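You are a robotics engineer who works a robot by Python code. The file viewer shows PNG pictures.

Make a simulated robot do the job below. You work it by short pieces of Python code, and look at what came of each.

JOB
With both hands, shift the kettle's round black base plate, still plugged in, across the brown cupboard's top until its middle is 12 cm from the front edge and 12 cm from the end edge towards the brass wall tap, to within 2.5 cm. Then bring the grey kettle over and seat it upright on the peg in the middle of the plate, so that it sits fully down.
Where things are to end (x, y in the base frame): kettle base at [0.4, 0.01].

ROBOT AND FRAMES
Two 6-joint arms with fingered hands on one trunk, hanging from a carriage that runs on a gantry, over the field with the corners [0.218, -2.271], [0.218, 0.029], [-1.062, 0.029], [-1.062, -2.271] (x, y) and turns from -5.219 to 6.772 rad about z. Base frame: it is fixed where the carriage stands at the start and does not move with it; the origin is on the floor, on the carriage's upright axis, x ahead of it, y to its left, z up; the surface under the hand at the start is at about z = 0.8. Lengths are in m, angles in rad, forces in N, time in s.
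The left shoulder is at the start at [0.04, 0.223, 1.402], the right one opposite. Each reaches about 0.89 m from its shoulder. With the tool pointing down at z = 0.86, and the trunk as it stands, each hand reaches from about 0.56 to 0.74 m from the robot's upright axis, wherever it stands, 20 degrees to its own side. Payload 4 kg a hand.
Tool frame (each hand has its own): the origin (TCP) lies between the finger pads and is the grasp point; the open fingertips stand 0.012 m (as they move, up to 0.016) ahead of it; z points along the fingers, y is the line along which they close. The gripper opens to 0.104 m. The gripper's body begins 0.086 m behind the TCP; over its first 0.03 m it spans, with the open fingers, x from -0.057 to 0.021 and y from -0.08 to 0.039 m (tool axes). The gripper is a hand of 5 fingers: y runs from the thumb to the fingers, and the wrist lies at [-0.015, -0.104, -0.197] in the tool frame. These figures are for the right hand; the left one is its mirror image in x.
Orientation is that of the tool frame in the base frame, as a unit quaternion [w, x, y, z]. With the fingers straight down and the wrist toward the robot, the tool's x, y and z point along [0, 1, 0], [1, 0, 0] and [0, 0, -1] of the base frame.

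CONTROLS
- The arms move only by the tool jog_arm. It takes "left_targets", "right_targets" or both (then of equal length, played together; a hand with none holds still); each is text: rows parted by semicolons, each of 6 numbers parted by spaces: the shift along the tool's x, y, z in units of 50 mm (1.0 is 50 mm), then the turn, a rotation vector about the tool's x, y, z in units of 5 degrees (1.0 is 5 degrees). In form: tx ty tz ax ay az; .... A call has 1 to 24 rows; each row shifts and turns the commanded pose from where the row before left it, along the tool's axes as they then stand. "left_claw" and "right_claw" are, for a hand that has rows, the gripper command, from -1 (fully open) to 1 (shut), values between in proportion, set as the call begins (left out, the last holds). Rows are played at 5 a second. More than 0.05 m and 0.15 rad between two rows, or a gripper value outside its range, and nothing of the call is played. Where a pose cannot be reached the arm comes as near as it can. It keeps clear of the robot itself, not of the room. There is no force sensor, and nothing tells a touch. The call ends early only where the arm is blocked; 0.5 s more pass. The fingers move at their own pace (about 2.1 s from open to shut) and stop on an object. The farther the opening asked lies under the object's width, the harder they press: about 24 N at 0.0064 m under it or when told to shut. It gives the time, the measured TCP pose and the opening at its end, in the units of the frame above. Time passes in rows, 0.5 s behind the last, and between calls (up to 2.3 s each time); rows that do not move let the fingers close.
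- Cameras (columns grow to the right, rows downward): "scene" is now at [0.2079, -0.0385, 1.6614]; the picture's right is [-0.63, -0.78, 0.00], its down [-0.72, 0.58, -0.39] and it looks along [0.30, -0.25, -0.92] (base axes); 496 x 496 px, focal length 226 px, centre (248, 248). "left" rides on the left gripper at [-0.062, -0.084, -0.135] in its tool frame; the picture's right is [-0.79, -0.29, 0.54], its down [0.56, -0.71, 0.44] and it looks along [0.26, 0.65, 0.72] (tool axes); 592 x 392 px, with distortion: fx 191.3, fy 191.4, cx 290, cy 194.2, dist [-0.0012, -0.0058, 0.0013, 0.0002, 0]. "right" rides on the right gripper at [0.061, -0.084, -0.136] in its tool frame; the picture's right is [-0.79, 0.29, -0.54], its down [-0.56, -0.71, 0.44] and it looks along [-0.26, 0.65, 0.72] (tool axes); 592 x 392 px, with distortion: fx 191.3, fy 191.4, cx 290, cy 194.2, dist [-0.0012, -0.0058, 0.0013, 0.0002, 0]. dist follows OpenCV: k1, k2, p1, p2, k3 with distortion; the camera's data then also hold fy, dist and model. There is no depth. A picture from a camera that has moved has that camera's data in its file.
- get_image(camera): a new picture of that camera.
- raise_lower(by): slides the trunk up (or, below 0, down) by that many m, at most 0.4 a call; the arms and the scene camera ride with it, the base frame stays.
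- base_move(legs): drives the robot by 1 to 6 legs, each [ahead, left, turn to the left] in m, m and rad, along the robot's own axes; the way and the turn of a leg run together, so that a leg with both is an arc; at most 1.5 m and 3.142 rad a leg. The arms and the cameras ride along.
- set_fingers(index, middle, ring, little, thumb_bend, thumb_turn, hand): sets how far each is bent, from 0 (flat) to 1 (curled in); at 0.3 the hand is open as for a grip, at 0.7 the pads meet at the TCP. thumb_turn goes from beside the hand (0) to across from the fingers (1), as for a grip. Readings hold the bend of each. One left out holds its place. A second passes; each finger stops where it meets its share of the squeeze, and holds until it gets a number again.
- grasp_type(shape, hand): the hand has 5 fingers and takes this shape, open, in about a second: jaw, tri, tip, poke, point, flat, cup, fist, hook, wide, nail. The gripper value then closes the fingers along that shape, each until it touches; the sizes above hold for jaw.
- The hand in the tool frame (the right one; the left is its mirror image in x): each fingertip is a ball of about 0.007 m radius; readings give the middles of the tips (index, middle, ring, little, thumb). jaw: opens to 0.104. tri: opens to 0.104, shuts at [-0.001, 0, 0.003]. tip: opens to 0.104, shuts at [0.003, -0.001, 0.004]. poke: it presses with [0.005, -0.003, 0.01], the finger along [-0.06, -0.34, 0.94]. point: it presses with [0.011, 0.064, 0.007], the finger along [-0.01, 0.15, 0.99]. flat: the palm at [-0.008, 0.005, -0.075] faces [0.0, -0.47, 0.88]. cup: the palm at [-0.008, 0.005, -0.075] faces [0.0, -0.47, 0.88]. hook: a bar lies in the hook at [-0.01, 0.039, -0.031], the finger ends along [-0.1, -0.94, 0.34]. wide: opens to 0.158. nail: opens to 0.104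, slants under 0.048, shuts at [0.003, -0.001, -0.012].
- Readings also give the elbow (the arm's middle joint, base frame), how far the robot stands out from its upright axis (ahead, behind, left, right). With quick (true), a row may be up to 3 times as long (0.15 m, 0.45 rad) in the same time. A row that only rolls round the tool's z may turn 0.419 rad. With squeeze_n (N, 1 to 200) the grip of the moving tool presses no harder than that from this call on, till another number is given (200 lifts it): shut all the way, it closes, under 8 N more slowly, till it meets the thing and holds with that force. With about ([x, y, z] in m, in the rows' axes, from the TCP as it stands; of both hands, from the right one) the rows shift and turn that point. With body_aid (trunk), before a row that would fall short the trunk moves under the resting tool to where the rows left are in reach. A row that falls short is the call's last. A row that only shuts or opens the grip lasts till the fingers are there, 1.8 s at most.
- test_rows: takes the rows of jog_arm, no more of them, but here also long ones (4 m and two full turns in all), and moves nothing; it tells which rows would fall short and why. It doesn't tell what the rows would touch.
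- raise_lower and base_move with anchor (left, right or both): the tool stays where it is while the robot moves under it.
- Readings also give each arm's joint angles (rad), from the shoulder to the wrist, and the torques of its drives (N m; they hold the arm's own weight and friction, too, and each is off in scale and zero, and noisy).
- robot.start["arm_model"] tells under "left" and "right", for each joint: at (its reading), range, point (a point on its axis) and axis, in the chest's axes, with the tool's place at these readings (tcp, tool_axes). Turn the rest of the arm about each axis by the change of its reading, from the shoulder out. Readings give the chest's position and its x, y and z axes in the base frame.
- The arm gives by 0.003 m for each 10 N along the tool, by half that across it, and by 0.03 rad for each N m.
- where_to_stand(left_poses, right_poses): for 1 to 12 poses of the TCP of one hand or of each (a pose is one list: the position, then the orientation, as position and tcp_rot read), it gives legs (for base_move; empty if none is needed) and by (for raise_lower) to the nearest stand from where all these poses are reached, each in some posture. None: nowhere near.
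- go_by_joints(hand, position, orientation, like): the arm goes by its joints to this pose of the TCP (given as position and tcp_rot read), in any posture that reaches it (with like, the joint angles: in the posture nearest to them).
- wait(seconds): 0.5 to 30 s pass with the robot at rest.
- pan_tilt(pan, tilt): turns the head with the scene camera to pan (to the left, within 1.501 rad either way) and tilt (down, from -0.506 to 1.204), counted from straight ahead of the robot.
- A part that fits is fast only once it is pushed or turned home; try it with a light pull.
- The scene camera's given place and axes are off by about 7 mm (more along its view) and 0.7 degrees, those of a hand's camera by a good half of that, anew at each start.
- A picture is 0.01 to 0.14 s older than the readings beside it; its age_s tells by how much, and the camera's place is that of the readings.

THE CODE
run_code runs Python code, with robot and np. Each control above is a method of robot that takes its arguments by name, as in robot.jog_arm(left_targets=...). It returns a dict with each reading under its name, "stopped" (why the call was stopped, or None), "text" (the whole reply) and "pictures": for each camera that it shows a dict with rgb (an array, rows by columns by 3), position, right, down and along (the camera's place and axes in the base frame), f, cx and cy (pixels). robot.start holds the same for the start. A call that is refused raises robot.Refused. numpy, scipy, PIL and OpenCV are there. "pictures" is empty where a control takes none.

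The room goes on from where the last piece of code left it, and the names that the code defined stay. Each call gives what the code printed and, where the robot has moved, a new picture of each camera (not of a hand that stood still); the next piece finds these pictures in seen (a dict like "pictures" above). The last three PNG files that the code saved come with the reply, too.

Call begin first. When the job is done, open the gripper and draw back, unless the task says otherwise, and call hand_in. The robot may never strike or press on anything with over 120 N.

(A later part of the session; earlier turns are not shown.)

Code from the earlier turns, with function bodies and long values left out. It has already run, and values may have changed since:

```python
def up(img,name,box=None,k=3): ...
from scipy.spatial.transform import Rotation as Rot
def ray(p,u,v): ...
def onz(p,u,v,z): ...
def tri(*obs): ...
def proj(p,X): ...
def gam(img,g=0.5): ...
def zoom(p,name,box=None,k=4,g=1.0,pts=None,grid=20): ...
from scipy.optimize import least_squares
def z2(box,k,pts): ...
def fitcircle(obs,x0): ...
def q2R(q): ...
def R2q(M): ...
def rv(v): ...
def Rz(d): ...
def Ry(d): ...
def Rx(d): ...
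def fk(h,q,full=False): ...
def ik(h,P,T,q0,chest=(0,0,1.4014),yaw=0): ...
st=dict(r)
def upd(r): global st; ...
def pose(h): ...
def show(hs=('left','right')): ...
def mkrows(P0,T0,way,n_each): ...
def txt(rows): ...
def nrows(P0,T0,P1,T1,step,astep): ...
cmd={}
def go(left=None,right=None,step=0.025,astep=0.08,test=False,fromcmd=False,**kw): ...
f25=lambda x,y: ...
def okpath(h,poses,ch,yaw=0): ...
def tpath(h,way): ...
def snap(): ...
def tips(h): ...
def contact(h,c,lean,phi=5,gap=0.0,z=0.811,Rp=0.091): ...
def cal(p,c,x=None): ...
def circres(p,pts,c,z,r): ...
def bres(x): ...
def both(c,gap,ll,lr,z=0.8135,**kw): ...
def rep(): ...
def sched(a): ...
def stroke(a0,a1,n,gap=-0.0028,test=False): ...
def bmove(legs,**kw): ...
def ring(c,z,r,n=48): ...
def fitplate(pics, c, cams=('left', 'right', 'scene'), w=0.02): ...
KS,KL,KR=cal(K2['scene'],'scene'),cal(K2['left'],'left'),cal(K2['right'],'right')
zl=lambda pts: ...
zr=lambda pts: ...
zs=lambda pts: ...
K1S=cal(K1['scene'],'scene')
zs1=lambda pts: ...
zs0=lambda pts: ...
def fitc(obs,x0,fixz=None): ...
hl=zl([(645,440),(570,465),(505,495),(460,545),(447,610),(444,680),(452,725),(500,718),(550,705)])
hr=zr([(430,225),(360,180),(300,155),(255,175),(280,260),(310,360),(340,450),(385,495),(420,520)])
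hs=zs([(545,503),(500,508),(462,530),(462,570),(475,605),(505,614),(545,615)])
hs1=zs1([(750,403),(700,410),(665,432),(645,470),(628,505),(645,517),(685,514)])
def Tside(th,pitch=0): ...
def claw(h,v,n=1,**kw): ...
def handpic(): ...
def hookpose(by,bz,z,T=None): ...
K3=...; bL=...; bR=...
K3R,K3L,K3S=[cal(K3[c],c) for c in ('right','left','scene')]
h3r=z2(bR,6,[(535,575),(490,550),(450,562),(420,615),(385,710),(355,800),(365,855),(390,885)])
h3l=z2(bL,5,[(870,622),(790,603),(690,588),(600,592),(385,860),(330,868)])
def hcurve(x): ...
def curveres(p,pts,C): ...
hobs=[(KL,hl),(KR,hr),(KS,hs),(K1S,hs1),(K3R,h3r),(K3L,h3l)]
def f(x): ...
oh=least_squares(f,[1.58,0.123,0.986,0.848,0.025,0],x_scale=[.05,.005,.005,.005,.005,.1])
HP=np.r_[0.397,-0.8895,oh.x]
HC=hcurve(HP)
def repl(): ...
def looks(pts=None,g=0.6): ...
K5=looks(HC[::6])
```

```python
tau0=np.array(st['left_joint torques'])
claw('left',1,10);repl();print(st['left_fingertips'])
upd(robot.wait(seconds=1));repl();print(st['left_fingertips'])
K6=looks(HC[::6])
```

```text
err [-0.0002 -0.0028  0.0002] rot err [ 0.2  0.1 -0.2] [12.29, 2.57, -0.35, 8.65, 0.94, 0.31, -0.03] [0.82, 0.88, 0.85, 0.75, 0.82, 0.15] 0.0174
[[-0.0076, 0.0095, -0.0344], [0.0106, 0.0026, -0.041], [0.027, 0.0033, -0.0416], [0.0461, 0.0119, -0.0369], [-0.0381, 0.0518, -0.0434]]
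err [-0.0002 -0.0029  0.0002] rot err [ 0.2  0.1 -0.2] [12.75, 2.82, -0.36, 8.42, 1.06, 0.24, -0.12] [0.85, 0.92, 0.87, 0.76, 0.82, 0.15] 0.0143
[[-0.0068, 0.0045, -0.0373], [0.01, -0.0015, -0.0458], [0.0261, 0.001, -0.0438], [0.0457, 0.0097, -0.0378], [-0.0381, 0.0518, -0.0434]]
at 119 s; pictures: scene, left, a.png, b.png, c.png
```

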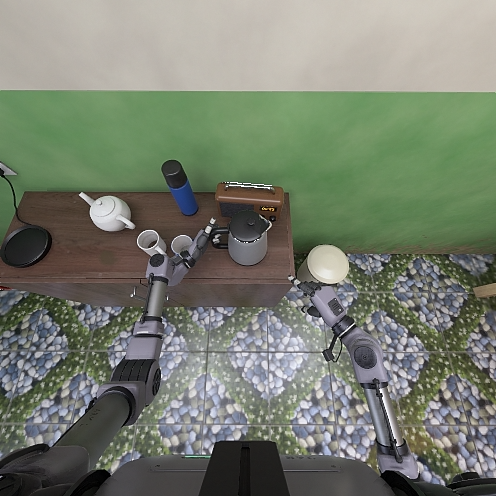

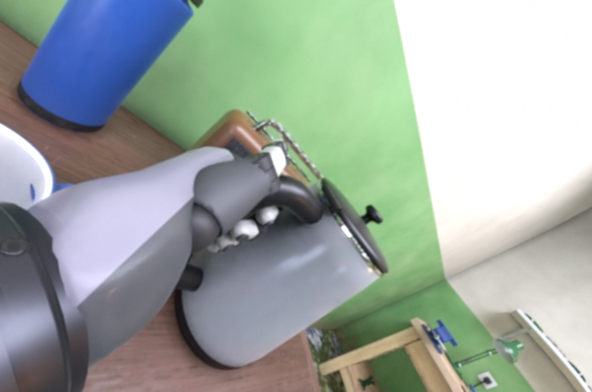

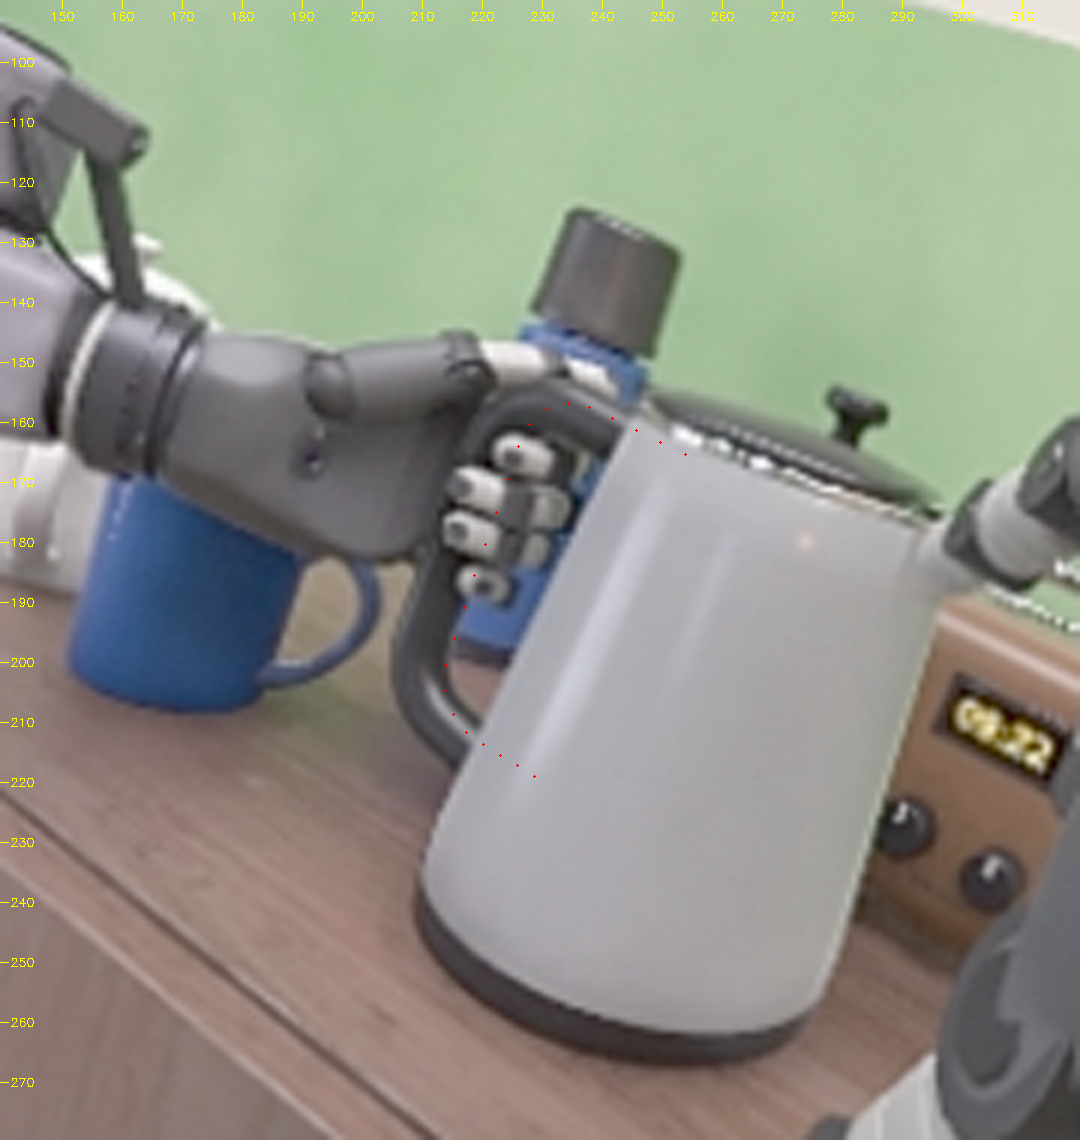

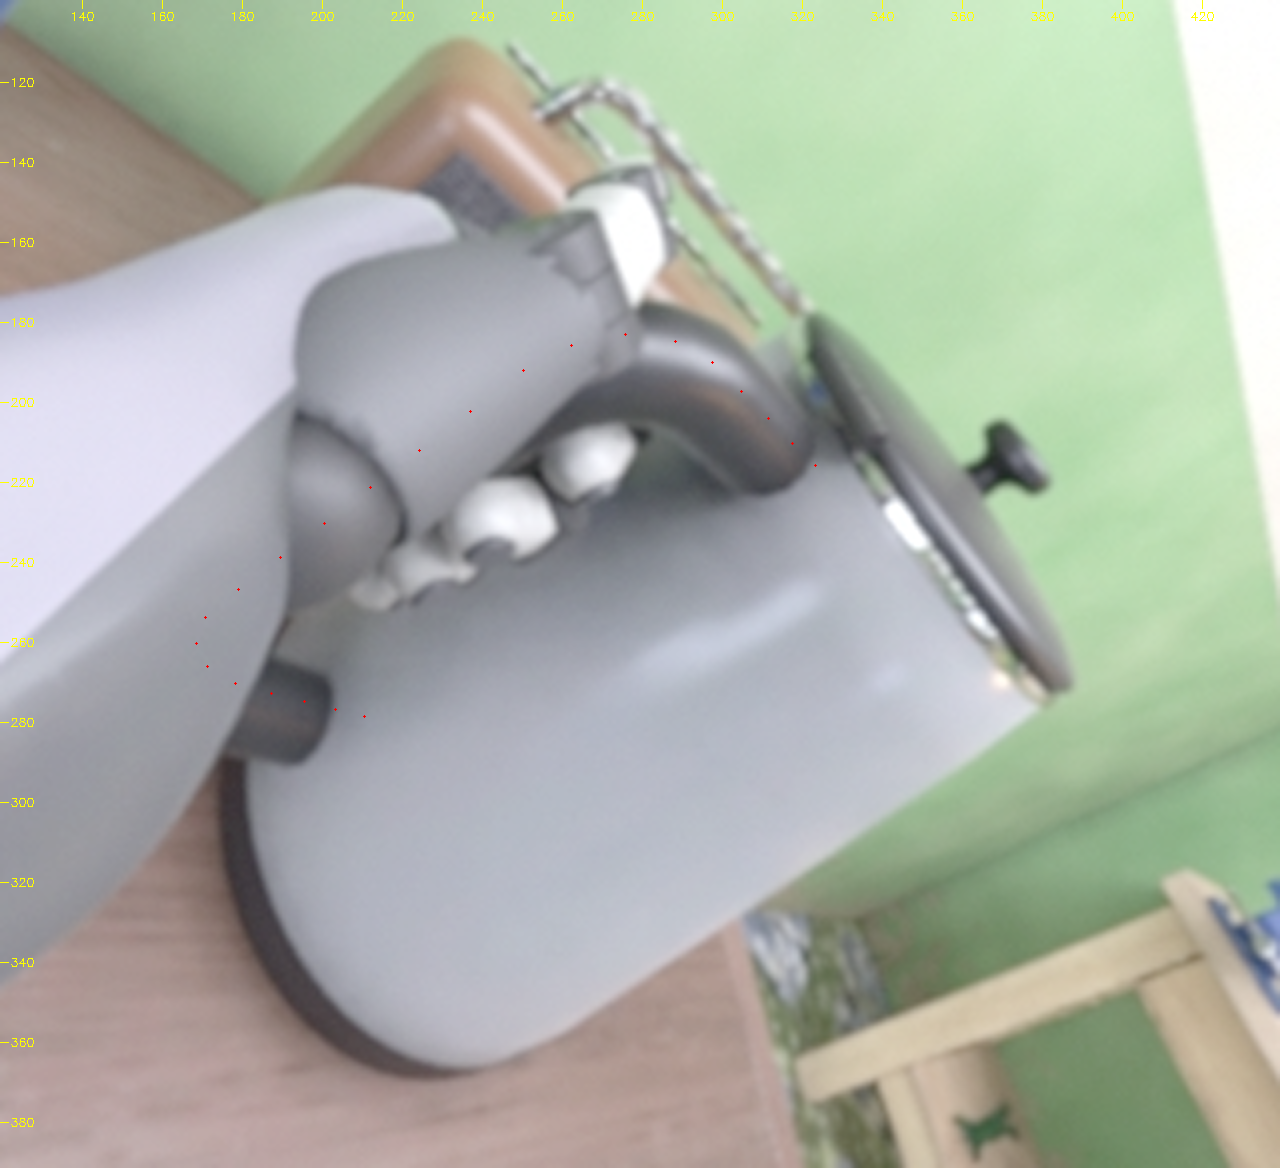

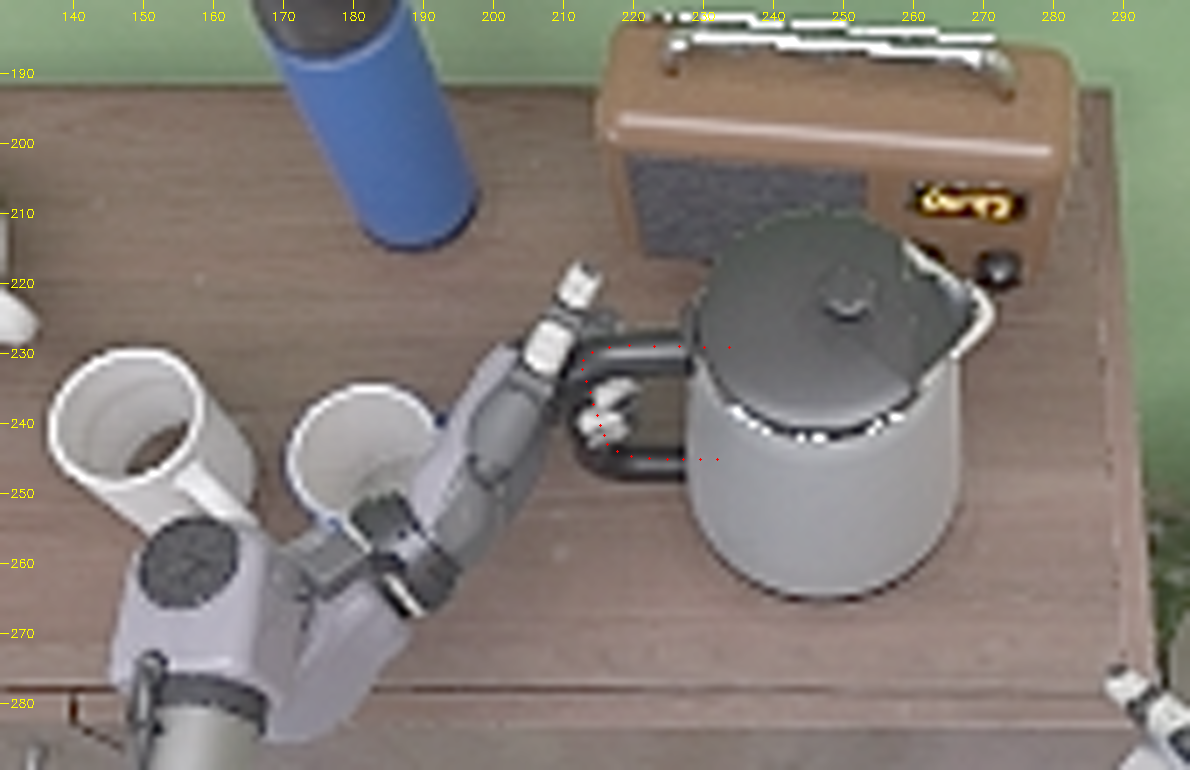

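```python
upd(robot.wait(seconds=1.5));repl()
for dz in (0.006,0.008,0.011):
    go(left=(cmd['left'][0]+[0,0,dz],cmd['left'][1]),step=0.002,fromcmd=True);repl()
upd(robot.wait(seconds=1));repl();print(st['left_fingertips'])
K7=looks()
```

```text
err [ 0.0013 -0.0033 -0.0009] rot err [ 0.1  0.  -0.2] [12.36, 2.85, -0.48, 8.09, 0.97, 0.05, -0.06] [0.89, 0.95, 0.91, 0.78, 0.82, 0.15] 0.0101
err [-0.0013 -0.0007 -0.0017] rot err [-0.3 -0.1  0.1] [16.69, 1.13, -0.47, 11.41, 2.02, -0.31, -0.1] [0.93, 0.98, 0.93, 0.81, 0.82, 0.15] 0.0078
err [ 0.0001  0.0004 -0.0029] rot err [ 0.3 -0.1  0.2] [17.39, 0.24, -0.31, 12.46, 2.88, -0.41, 0.24] [0.96, 1.0, 0.96, 0.84, 0.74, 0.14] 0.0046
err [ 0.0001  0.0022 -0.0048] rot err [ 1.2 -0.3  0. ] [18.97, -2.31, -0.23, 13.74, 3.8, -0.12, 0.65] [0.97, 1.0, 0.99, 0.87, 0.34, 0.13] 0.0034
err [ 0.      0.0022 -0.0048] rot err [ 1.2 -0.3  0. ] [18.85, -1.64, -0.35, 14.12, 3.76, -0.19, 0.74] [0.97, 1.0, 1.0, 0.88, 0.34, 0.13] 0.0029
[[-0.007, -0.0104, -0.0537], [0.0092, -0.0108, -0.0639], [0.0255, -0.011, -0.0619], [0.0426, -0.0017, -0.0529], [-0.0507, 0.0483, -0.0413]]
at 126 s; pictures: scene, left, a.png, b.png, c.png
```

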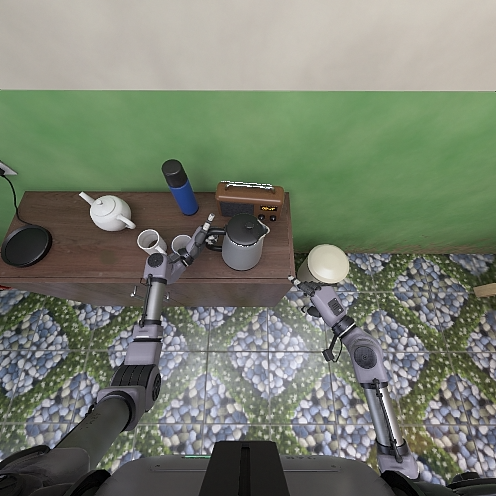

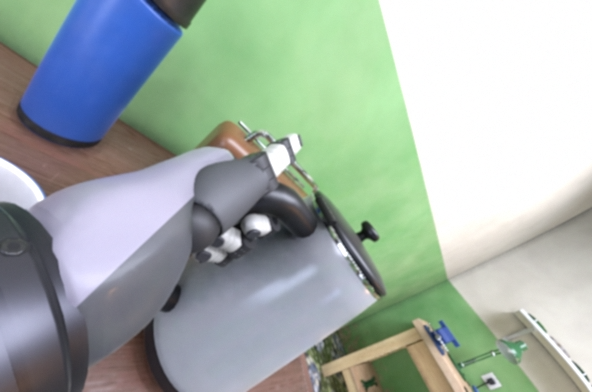

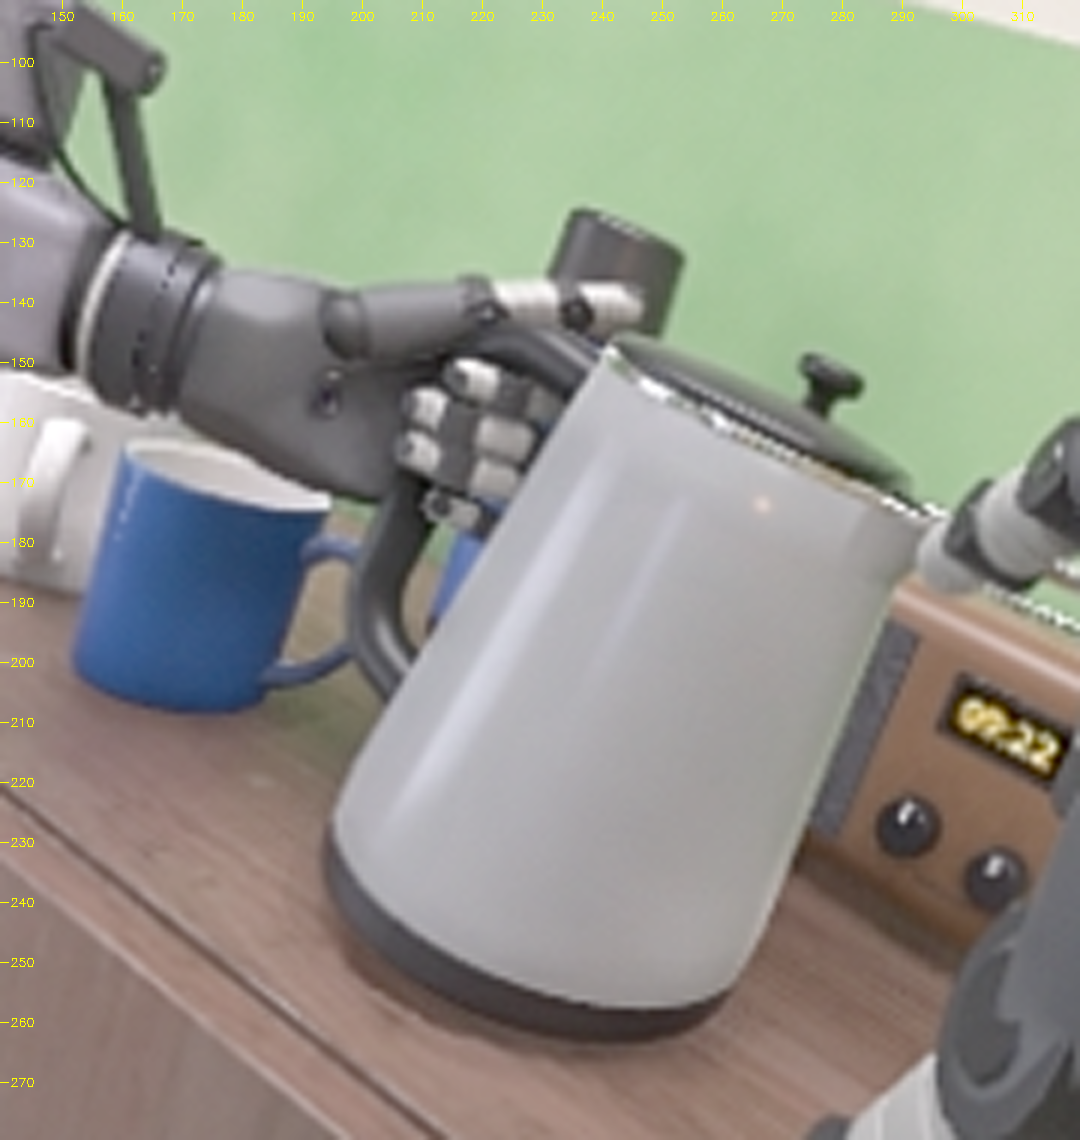

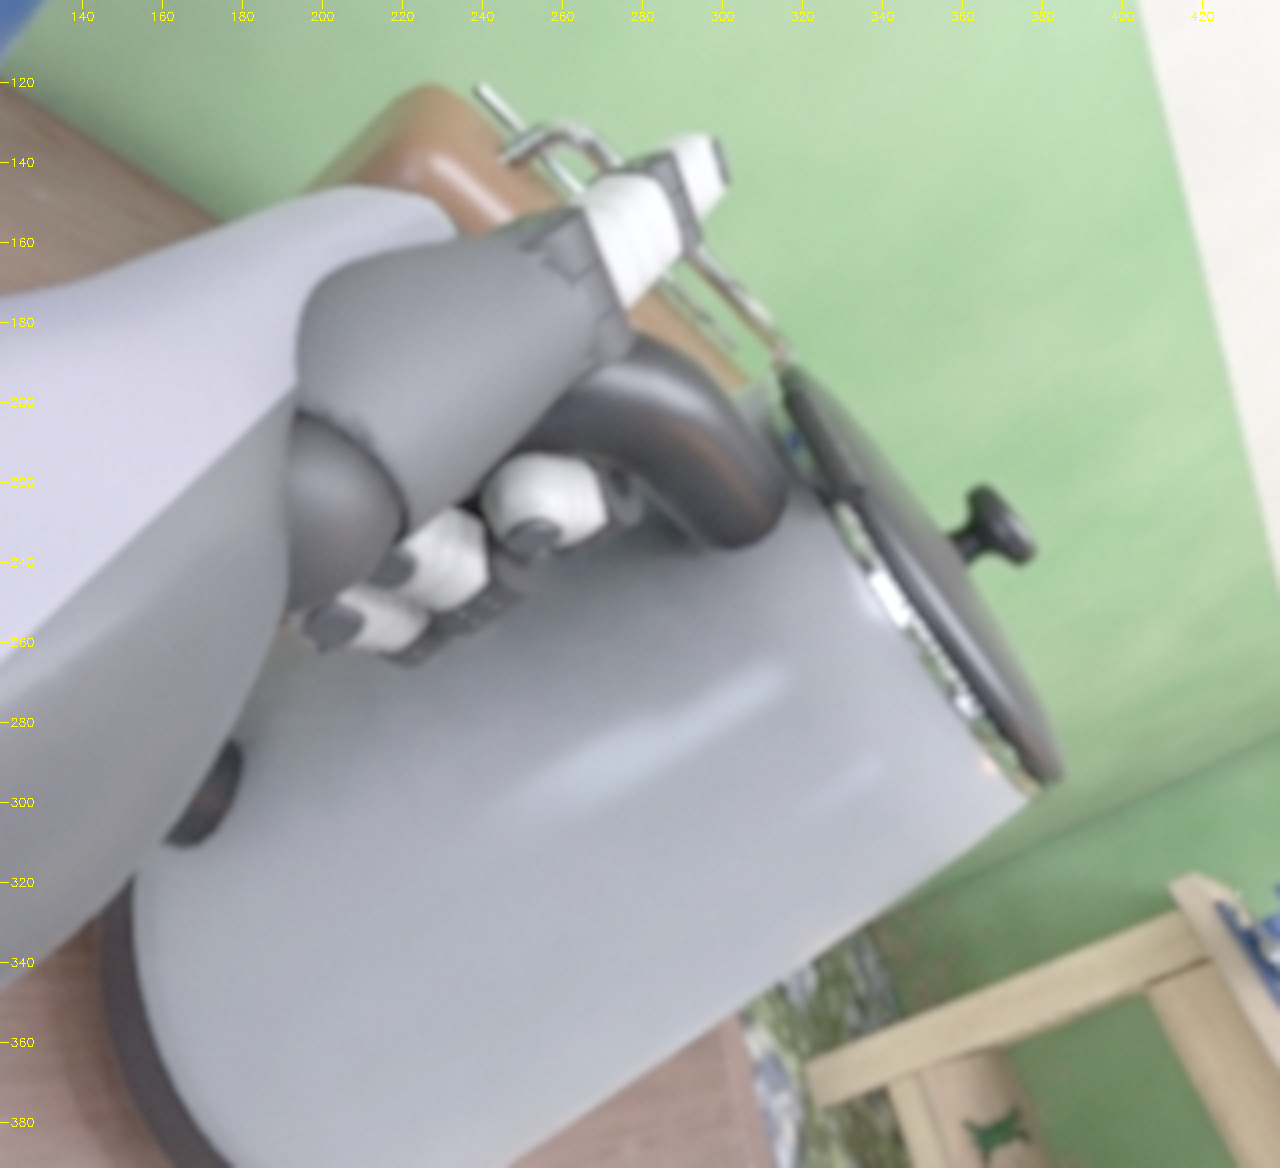

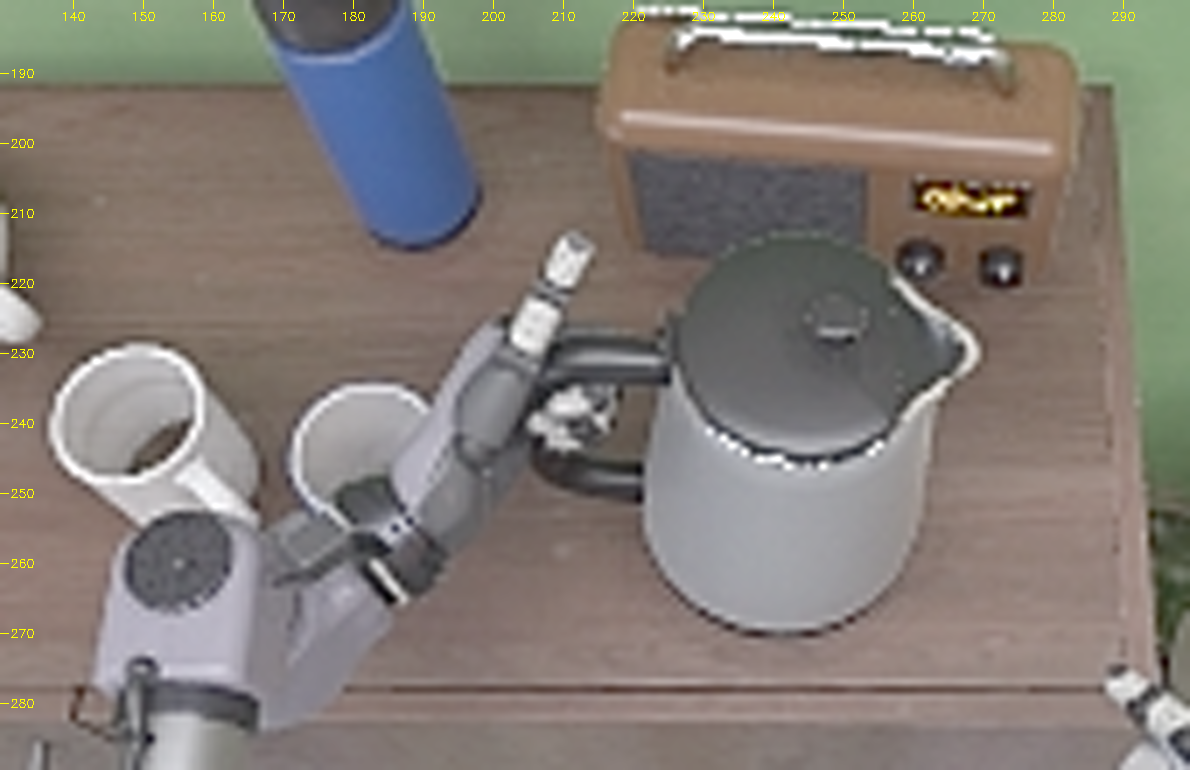

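```python
go(left=(cmd['left'][0]+[0,0,0.025],cmd['left'][1]),step=0.003,fromcmd=True);repl()
K8=snap()
upd(robot.wait(seconds=3));repl();print(st['left_fingertips'])
K9=looks()
d=np.abs(K8['left']['rgb'].astype(int)-K9['left']['rgb']).mean(2);print('change',d[180:390,150:400].mean(),(d[180:390,150:400]>25).mean())
```

```text
err [ 0.      0.0001 -0.0009] rot err [ 0.5 -0.1  0. ] [18.82, -1.86, -0.44, 14.09, 3.69, 0.38, 0.74] [0.98, 1.0, 1.0, 0.88, 0.34, 0.13] 0.0026
err [-0.0001  0.0001 -0.0011] rot err [ 0.5 -0.1  0. ] [19.04, -1.94, -0.41, 14.3, 3.62, 0.38, 0.72] [0.98, 1.0, 1.0, 0.88, 0.34, 0.13] 0.0026
[[-0.007, -0.0104, -0.0537], [0.0097, -0.0116, -0.0664], [0.0255, -0.011, -0.0619], [0.0426, -0.0017, -0.0529], [-0.0507, 0.0483, -0.0413]]
change 2.704596825396825 0.00011428571428571428
at 132 s; pictures: scene, left, a.png, b.png, c.png
```

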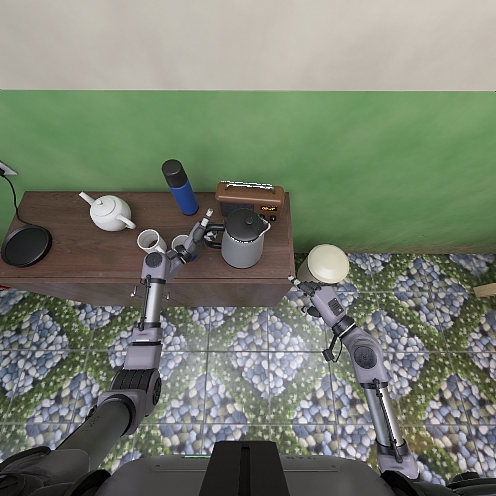

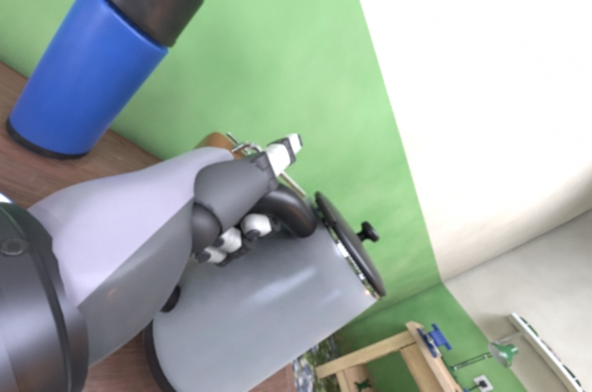

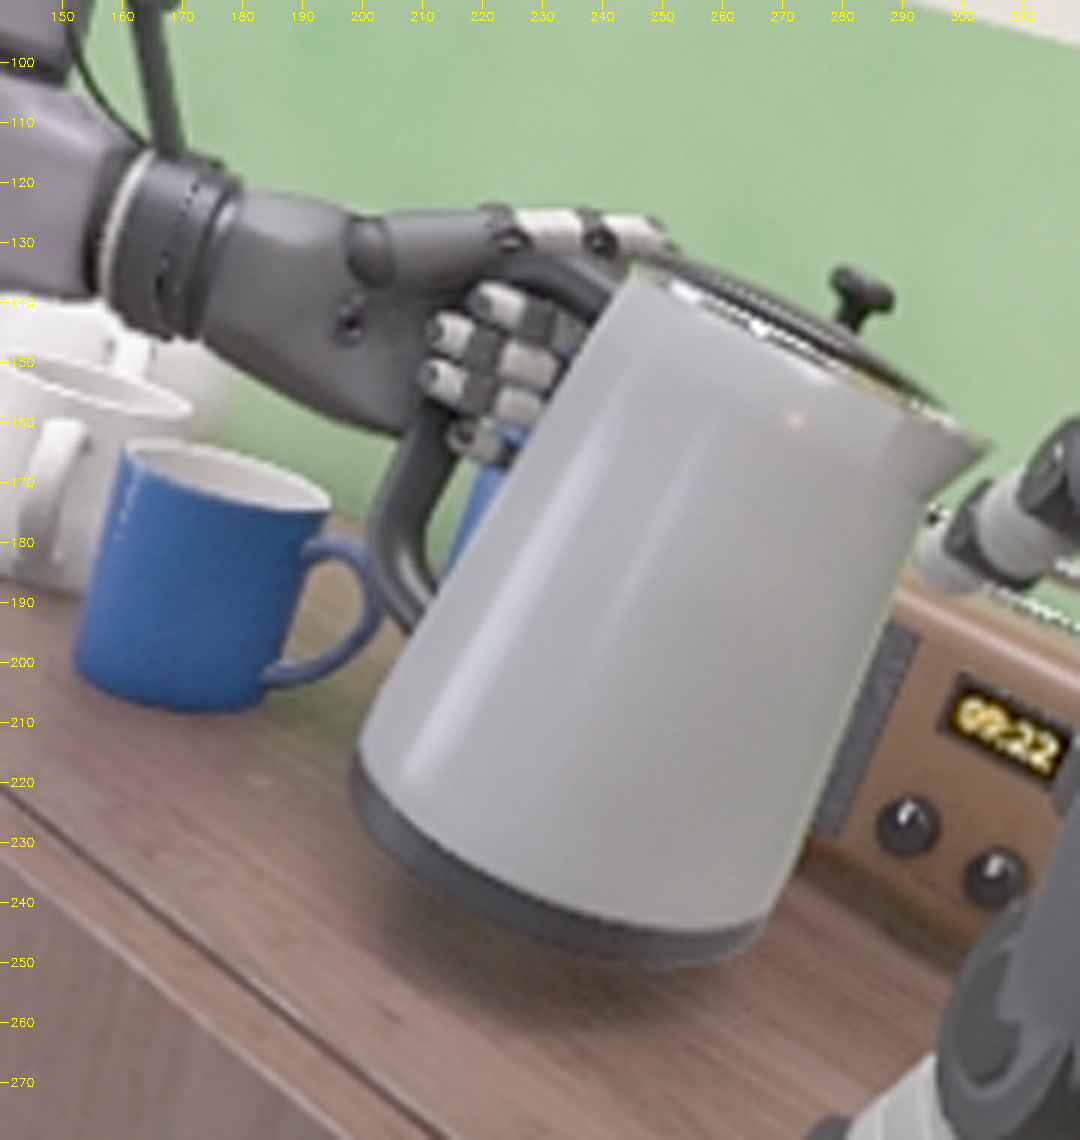

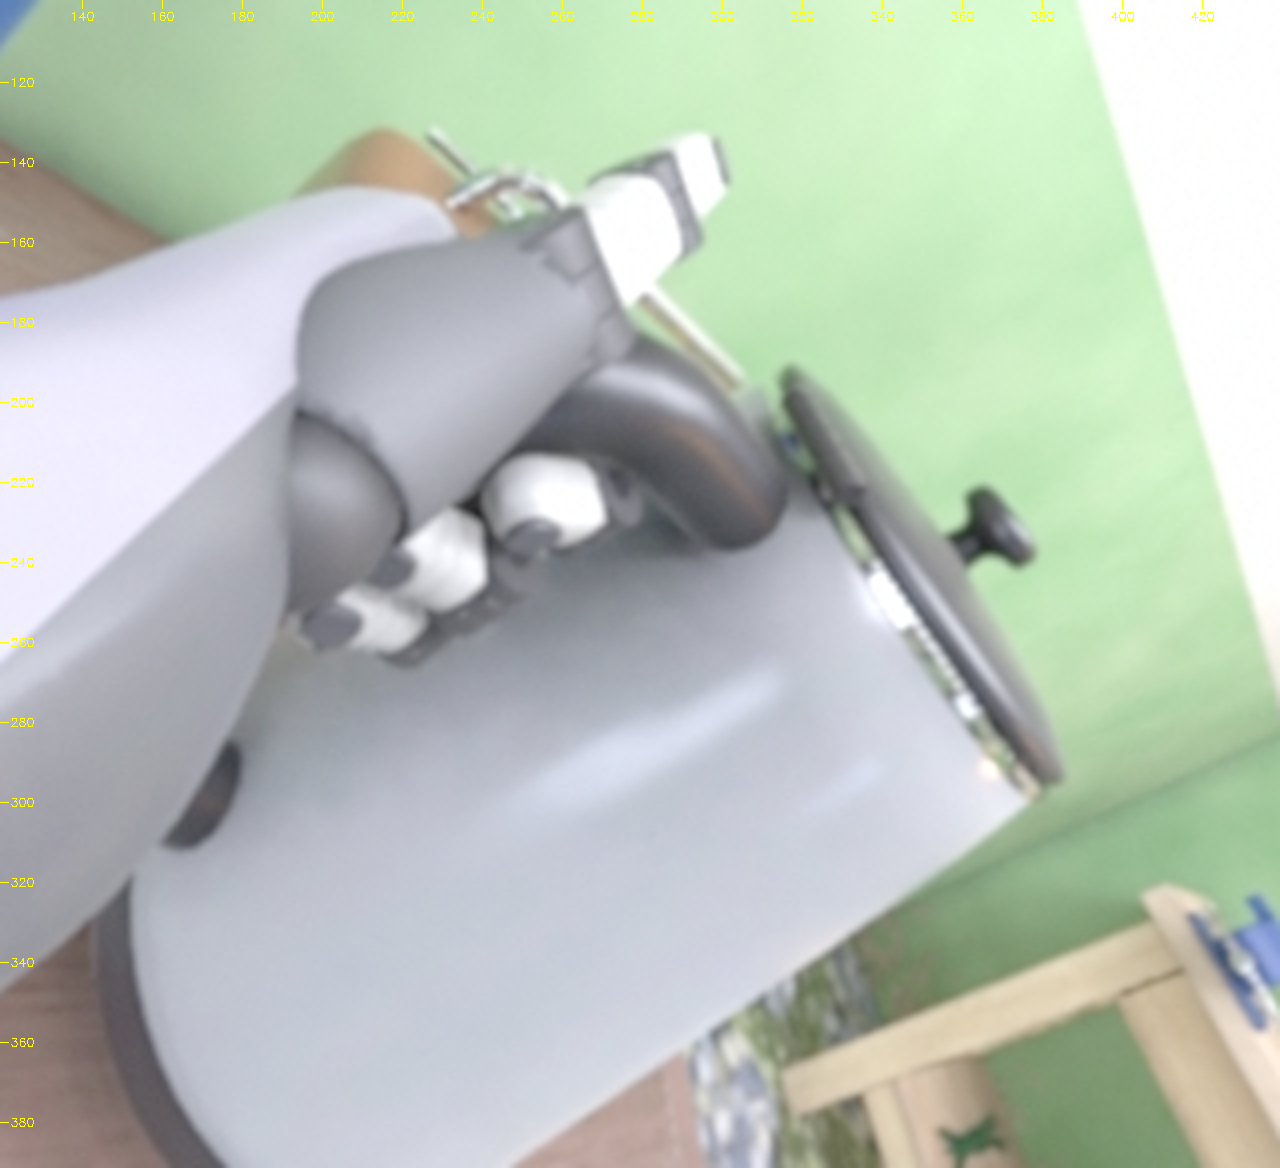

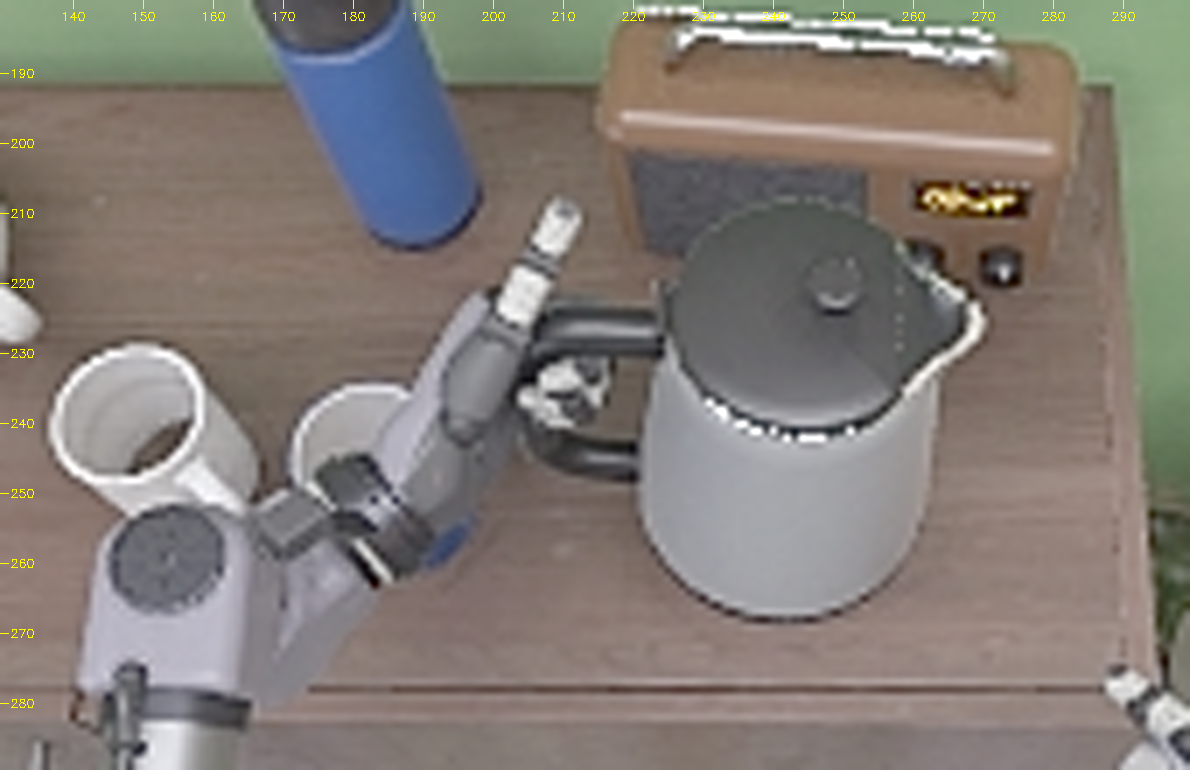

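```python
za=lambda pts:z2((140,90),6,pts);zb=lambda pts:z2((120,100),4,pts);zc=lambda pts:z2((130,180),7,pts)
def C3(K): return cal(K['right'],'right'),cal(K['left'],'left'),cal(K['scene'],'scene')
a,b,c=C3(K5)
ob5=dict(band=[(a,za([(428,900),(455,960),(520,1005),(600,1037),(690,1052),(760,1047),(820,1027)])),(b,zb([(268,770),(275,870),(310,970),(370,1050),(440,1088)]))],
 foot=[(a,za([(425,955),(470,1010),(550,1055),(640,1078),(700,1082),(770,1070)])),(b,zb([(241,800),(255,910),(300,1010),(370,1080)]))],
 sil=[(a,za([(637,428),(560,590),(490,725),(432,870),(945,625),(900,780),(860,920),(828,1015)])),(b,zb([(1055,738),(900,845),(750,945),(600,1045)])),(c,zc([(703,400),(700,480),(974,400),(973,480)]))],
 lid=[(c,zc([(708,330),(745,255),(830,220),(910,240),(735,400),(790,428),(850,432),(910,410)]))],
 knob=[(a,za([(872,410)])),(b,zb([(1033,488)])),(c,zc([(863,300)]))],
 handle=[(a,za([(520,450),(490,530),(450,630),(443,690),(475,735),(610,425)])),(b,zb([(690,355),(770,440),(300,705)])),(c,zc([(680,349),(630,347),(670,460)]))])
a,b,c=C3(K9)
ob9=dict(band=[(a,za([(358,750),(385,808),(450,860),(540,905),(630,928),(700,930),(762,916)])),(b,zb([(132,880),(135,960),(160,1050),(195,1120),(232,1165)]))],
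 foot=[(a,za([(352,795),(400,860),(480,912),(570,950),(660,965),(730,957)])),(b,zb([(96,930),(105,1000),(135,1090),(175,1160)]))],
 sil=[(a,za([(632,275),(560,400),(440,590),(365,725),(920,515),(870,650),(820,790),(772,905)])),(b,zb([(1030,803),(900,897),(750,1000),(600,1105),(520,1160)])),(c,zc([(652,385),(640,470),(939,400),(932,500)]))],
 lid=[(c,zc([(665,310),(700,235),(790,198),(870,215),(690,385),(750,420),(820,425),(885,400)]))],
 knob=[(a,za([(864,286)])),(b,zb([(1003,525)])),(c,zc([(833,282)]))],
 handle=[(a,za([(425,450),(398,520),(400,575),(425,610),(590,295)])),(b,zb([(660,400),(730,480)])),(c,zc([(640,331),(580,330),(610,460)]))])
HLOC=hcurve(np.r_[0,0,np.pi/2,HP[3:]])-[0,0,0.801]
def kres(ob,P,Rk,sh):
    zA,rA,rB,rf,zl_,rl,ky,kz=sh;zB=0.19;r=[]
    W=lambda X:X@Rk.T+P
    rg=lambda z,rr:W(ring((0,0),z,rr,240))
    for k,(z,rr) in dict(band=(zA,rA),foot=(0.001,rf),lid=(zl_,rl)).items():
        for p,pts in ob.get(k,[]): r+=list(curveres(p,pts,rg(z,rr)))
    for p,pts in ob.get('sil',[]):
        for u,v in pts:
            o_,d_=ray(p,u,v);o_=Rk.T@(o_-P);d_=Rk.T@d_;t=np.linspace(0.05,1.3,5000);X=o_+t[:,None]*d_
            g=np.hypot(X[:,0],X[:,1])-(rA+(rB-rA)*(X[:,2]-zA)/(zB-zA));i=np.argmin(g);r.append(g[i]/t[i]*p['f'])
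    for p,pts in ob.get('knob',[]): r+=list(proj(p,W(np.array([0,ky,kz])))[0]-pts[0])
    for p,pts in ob.get('handle',[]): r+=list(0.5*np.array(curveres(p,pts,W(HLOC))))
    return r
def f(x): return np.r_[kres(ob5,np.r_[x[0],x[1],0.801],rv([0,0,x[2]]),x[9:]),kres(ob9,x[3:6],rv(x[6:9]),x[9:])]
ok=least_squares(f,[.397,-.889,0,.385,-.86,.84,.08,0,0,.018,.078,.058,.075,.202,.0585,-.013,.226],x_scale=0.003,loss='soft_l1')
print(ok.x[:3],ok.x[3:6],np.degrees(ok.x[6:9]),ok.x[9:],np.std(ok.fun))
SH=ok.x[9:];Pt,Tt=pose('left');KP=Tt.T@(ok.x[3:6]-Pt);KRm=Tt.T@rv(ok.x[6:9]);print(KP,KRm)
def kpose():
    Pt,Tt=pose('left');return Pt+Tt@KP,Tt@KRm
def kpts(P=None,Rk=None):
    if P is None: P,Rk=kpose()
    return np.r_[ring((0,0),0.001,SH[3],36),ring((0,0),SH[0],SH[1],36),ring((0,0),SH[4],SH[5],24),HLOC[::8],[[0,SH[6],SH[7]]]]@Rk.T+P
_=looks(kpts())
```

```text
[ 0.3985 -0.8917  0.0074] [ 0.3762 -0.8638  0.838 ] [3.3481 2.3062 2.1727] [ 0.015   0.0775  0.0594  0.0752  0.2038  0.0581 -0.0114  0.2217] 0.9205145436863771
[ 0.1605 -0.0086  0.0499] [[ 0.0411 -0.0511 -0.9978]
 [ 0.9979  0.0513  0.0384]
 [ 0.0492 -0.9974  0.0531]]
at 132 s; pictures: a.png, b.png, c.png
```

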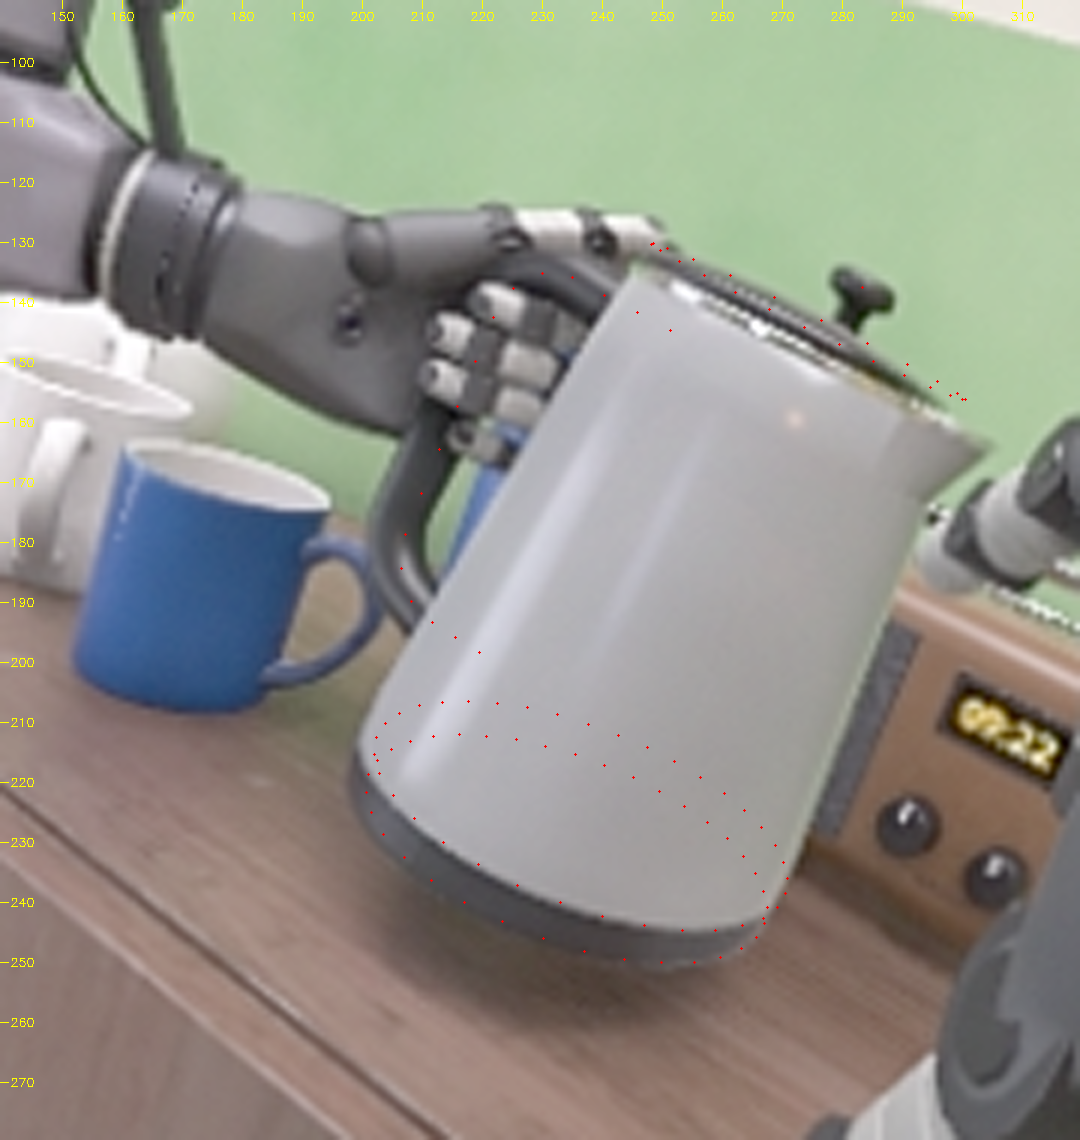

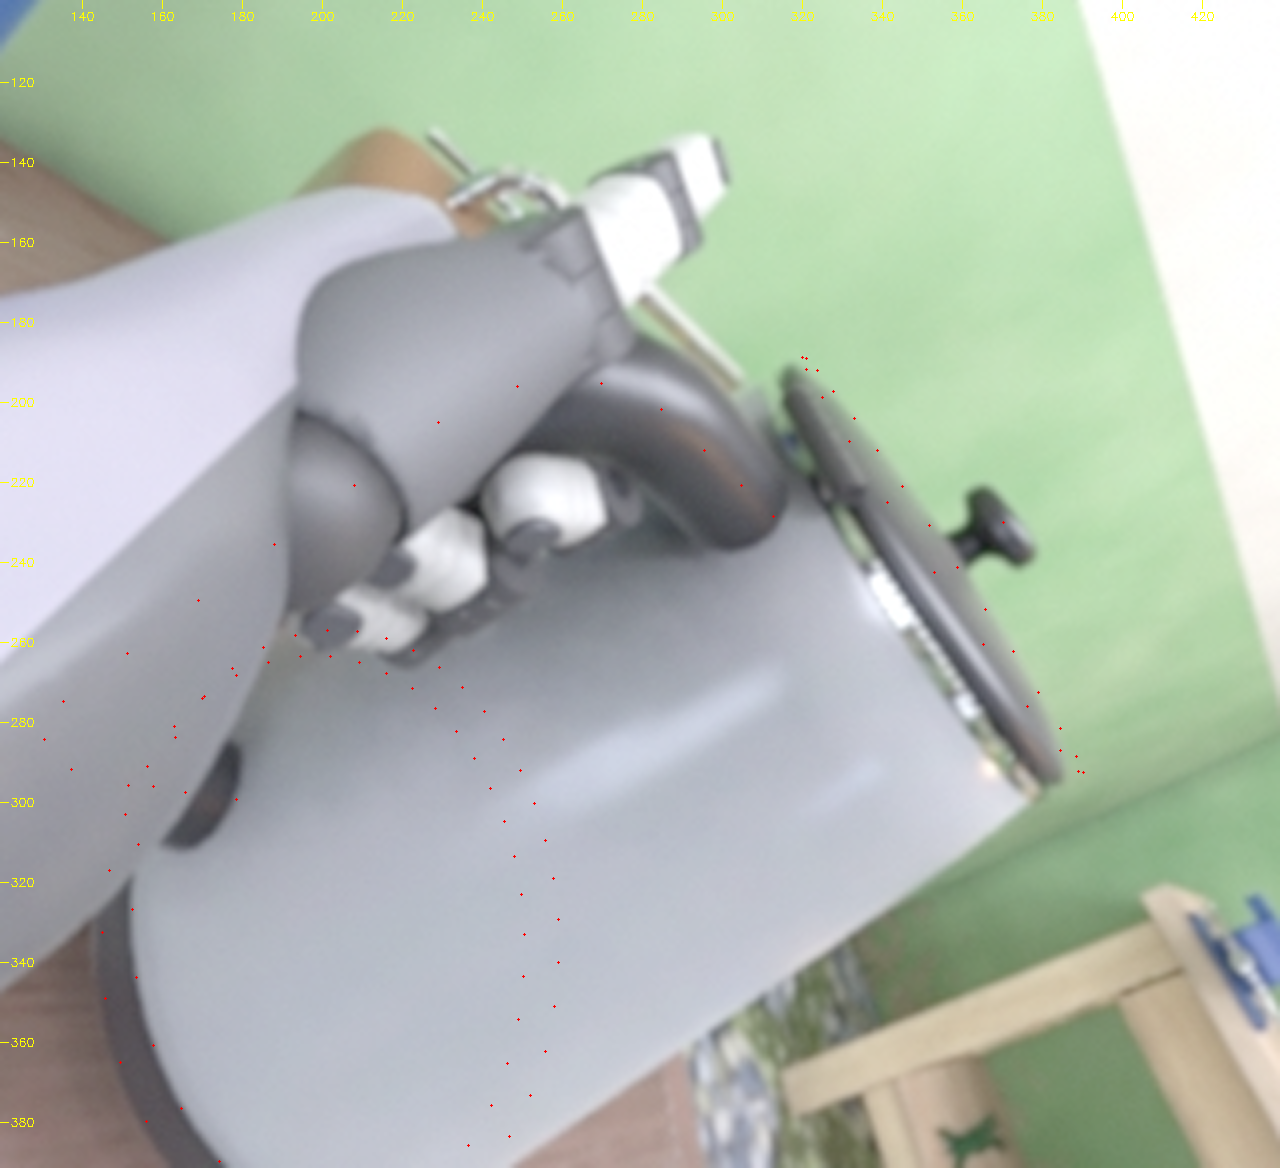

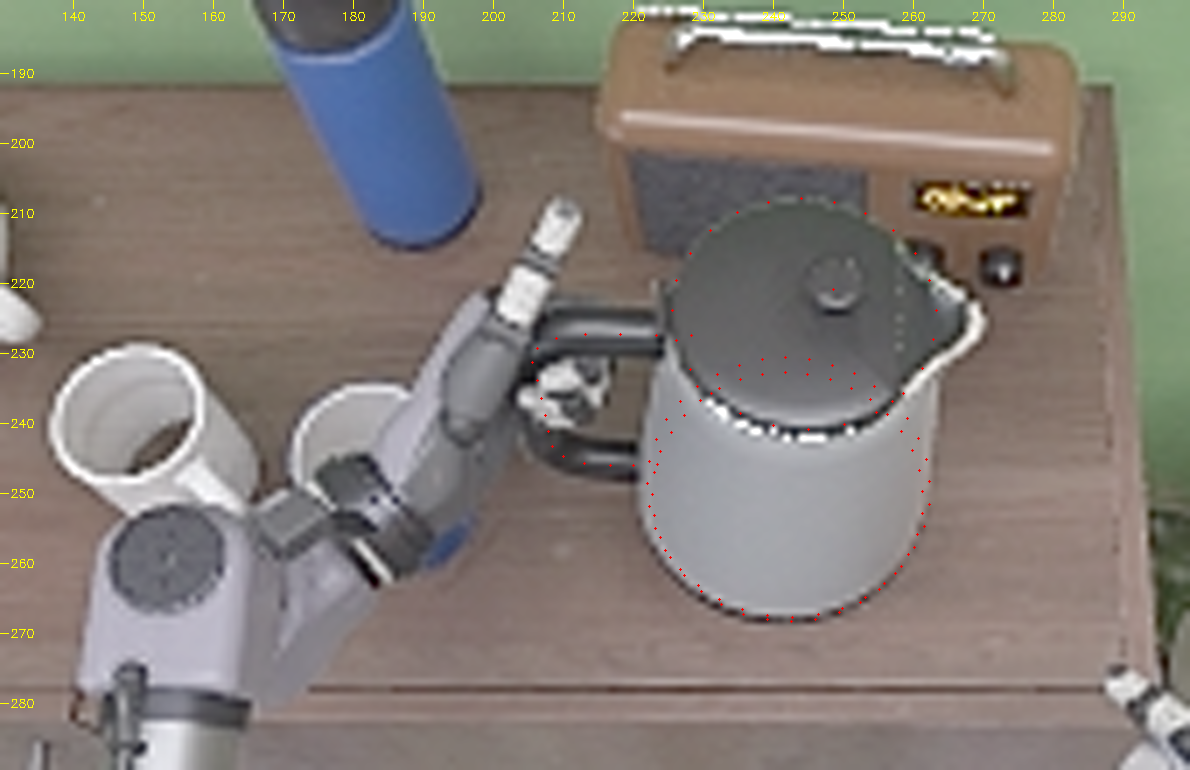

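```python
def toolfor(P,Rk):
    T=Rk@KRm.T;return (np.array(P,float)-T@KP,T)
YAW=Rz(2.2)
l=toolfor([0.372,-0.868,0.98],YAW)
t=go(left=l,test=True);print(t.split('\n')[0]);assert 'short' not in t
go(left=toolfor([0.375,-0.868,0.89],YAW),step=0.005,astep=0.01);repl()
go(left=l,step=0.008,fromcmd=True);repl();show()
P_,R_=kpose();print(P_,np.degrees(Rot.from_matrix(R_).as_rotvec()))
```

```text
every row is in reach
err [ 0.0004  0.0016 -0.0002] rot err [-0.2 -0.   0.1] [17.33, -2.12, -0.16, 14.66, 3.59, 0.73, 0.79] [0.98, 1.0, 1.0, 0.89, 0.34, 0.13] 0.0026
err [0.0001 0.0001 0.0009] rot err [-0.2 -0.   0.1] [18.02, -1.42, -0.38, 14.24, 2.97, 2.38, 0.77] [0.98, 1.0, 1.0, 0.89, 0.34, 0.13] 0.0023
t 137.3 stopped None base [-0.158, -0.8816, -0.001] chest [-0.1591, -0.8848, 1.403]
left [0.3694, -0.8096, 1.1387] [0.546, 0.473, 0.498, -0.48] w 0.0023 q [0.054, 0.077, 0.0, 1.95, 1.349, -0.855, 0.522] 
   tau [18.02, -1.42, -0.38, 14.24, 2.97, 2.38, 0.77] bend [0.98, 1.0, 1.0, 0.89, 0.34, 0.13]
right [0.1888, -1.0363, 0.9704] [0.059, 0.481, 0.794, 0.368] w 0.1019 q [-0.6, 0.251, 0.0, 2.241, 1.29, -0.532, -0.848] 
   tau [-0.4, 2.33, -0.06, 7.82, 0.06, 0.49, -0.08] bend [0.31, 0.93, 0.95, 0.96, 0.3, 0.98]
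[ 0.3723 -0.8685  0.9811] [-0.2081 -0.0145  2.3316]
at 137 s; pictures: scene, left
```

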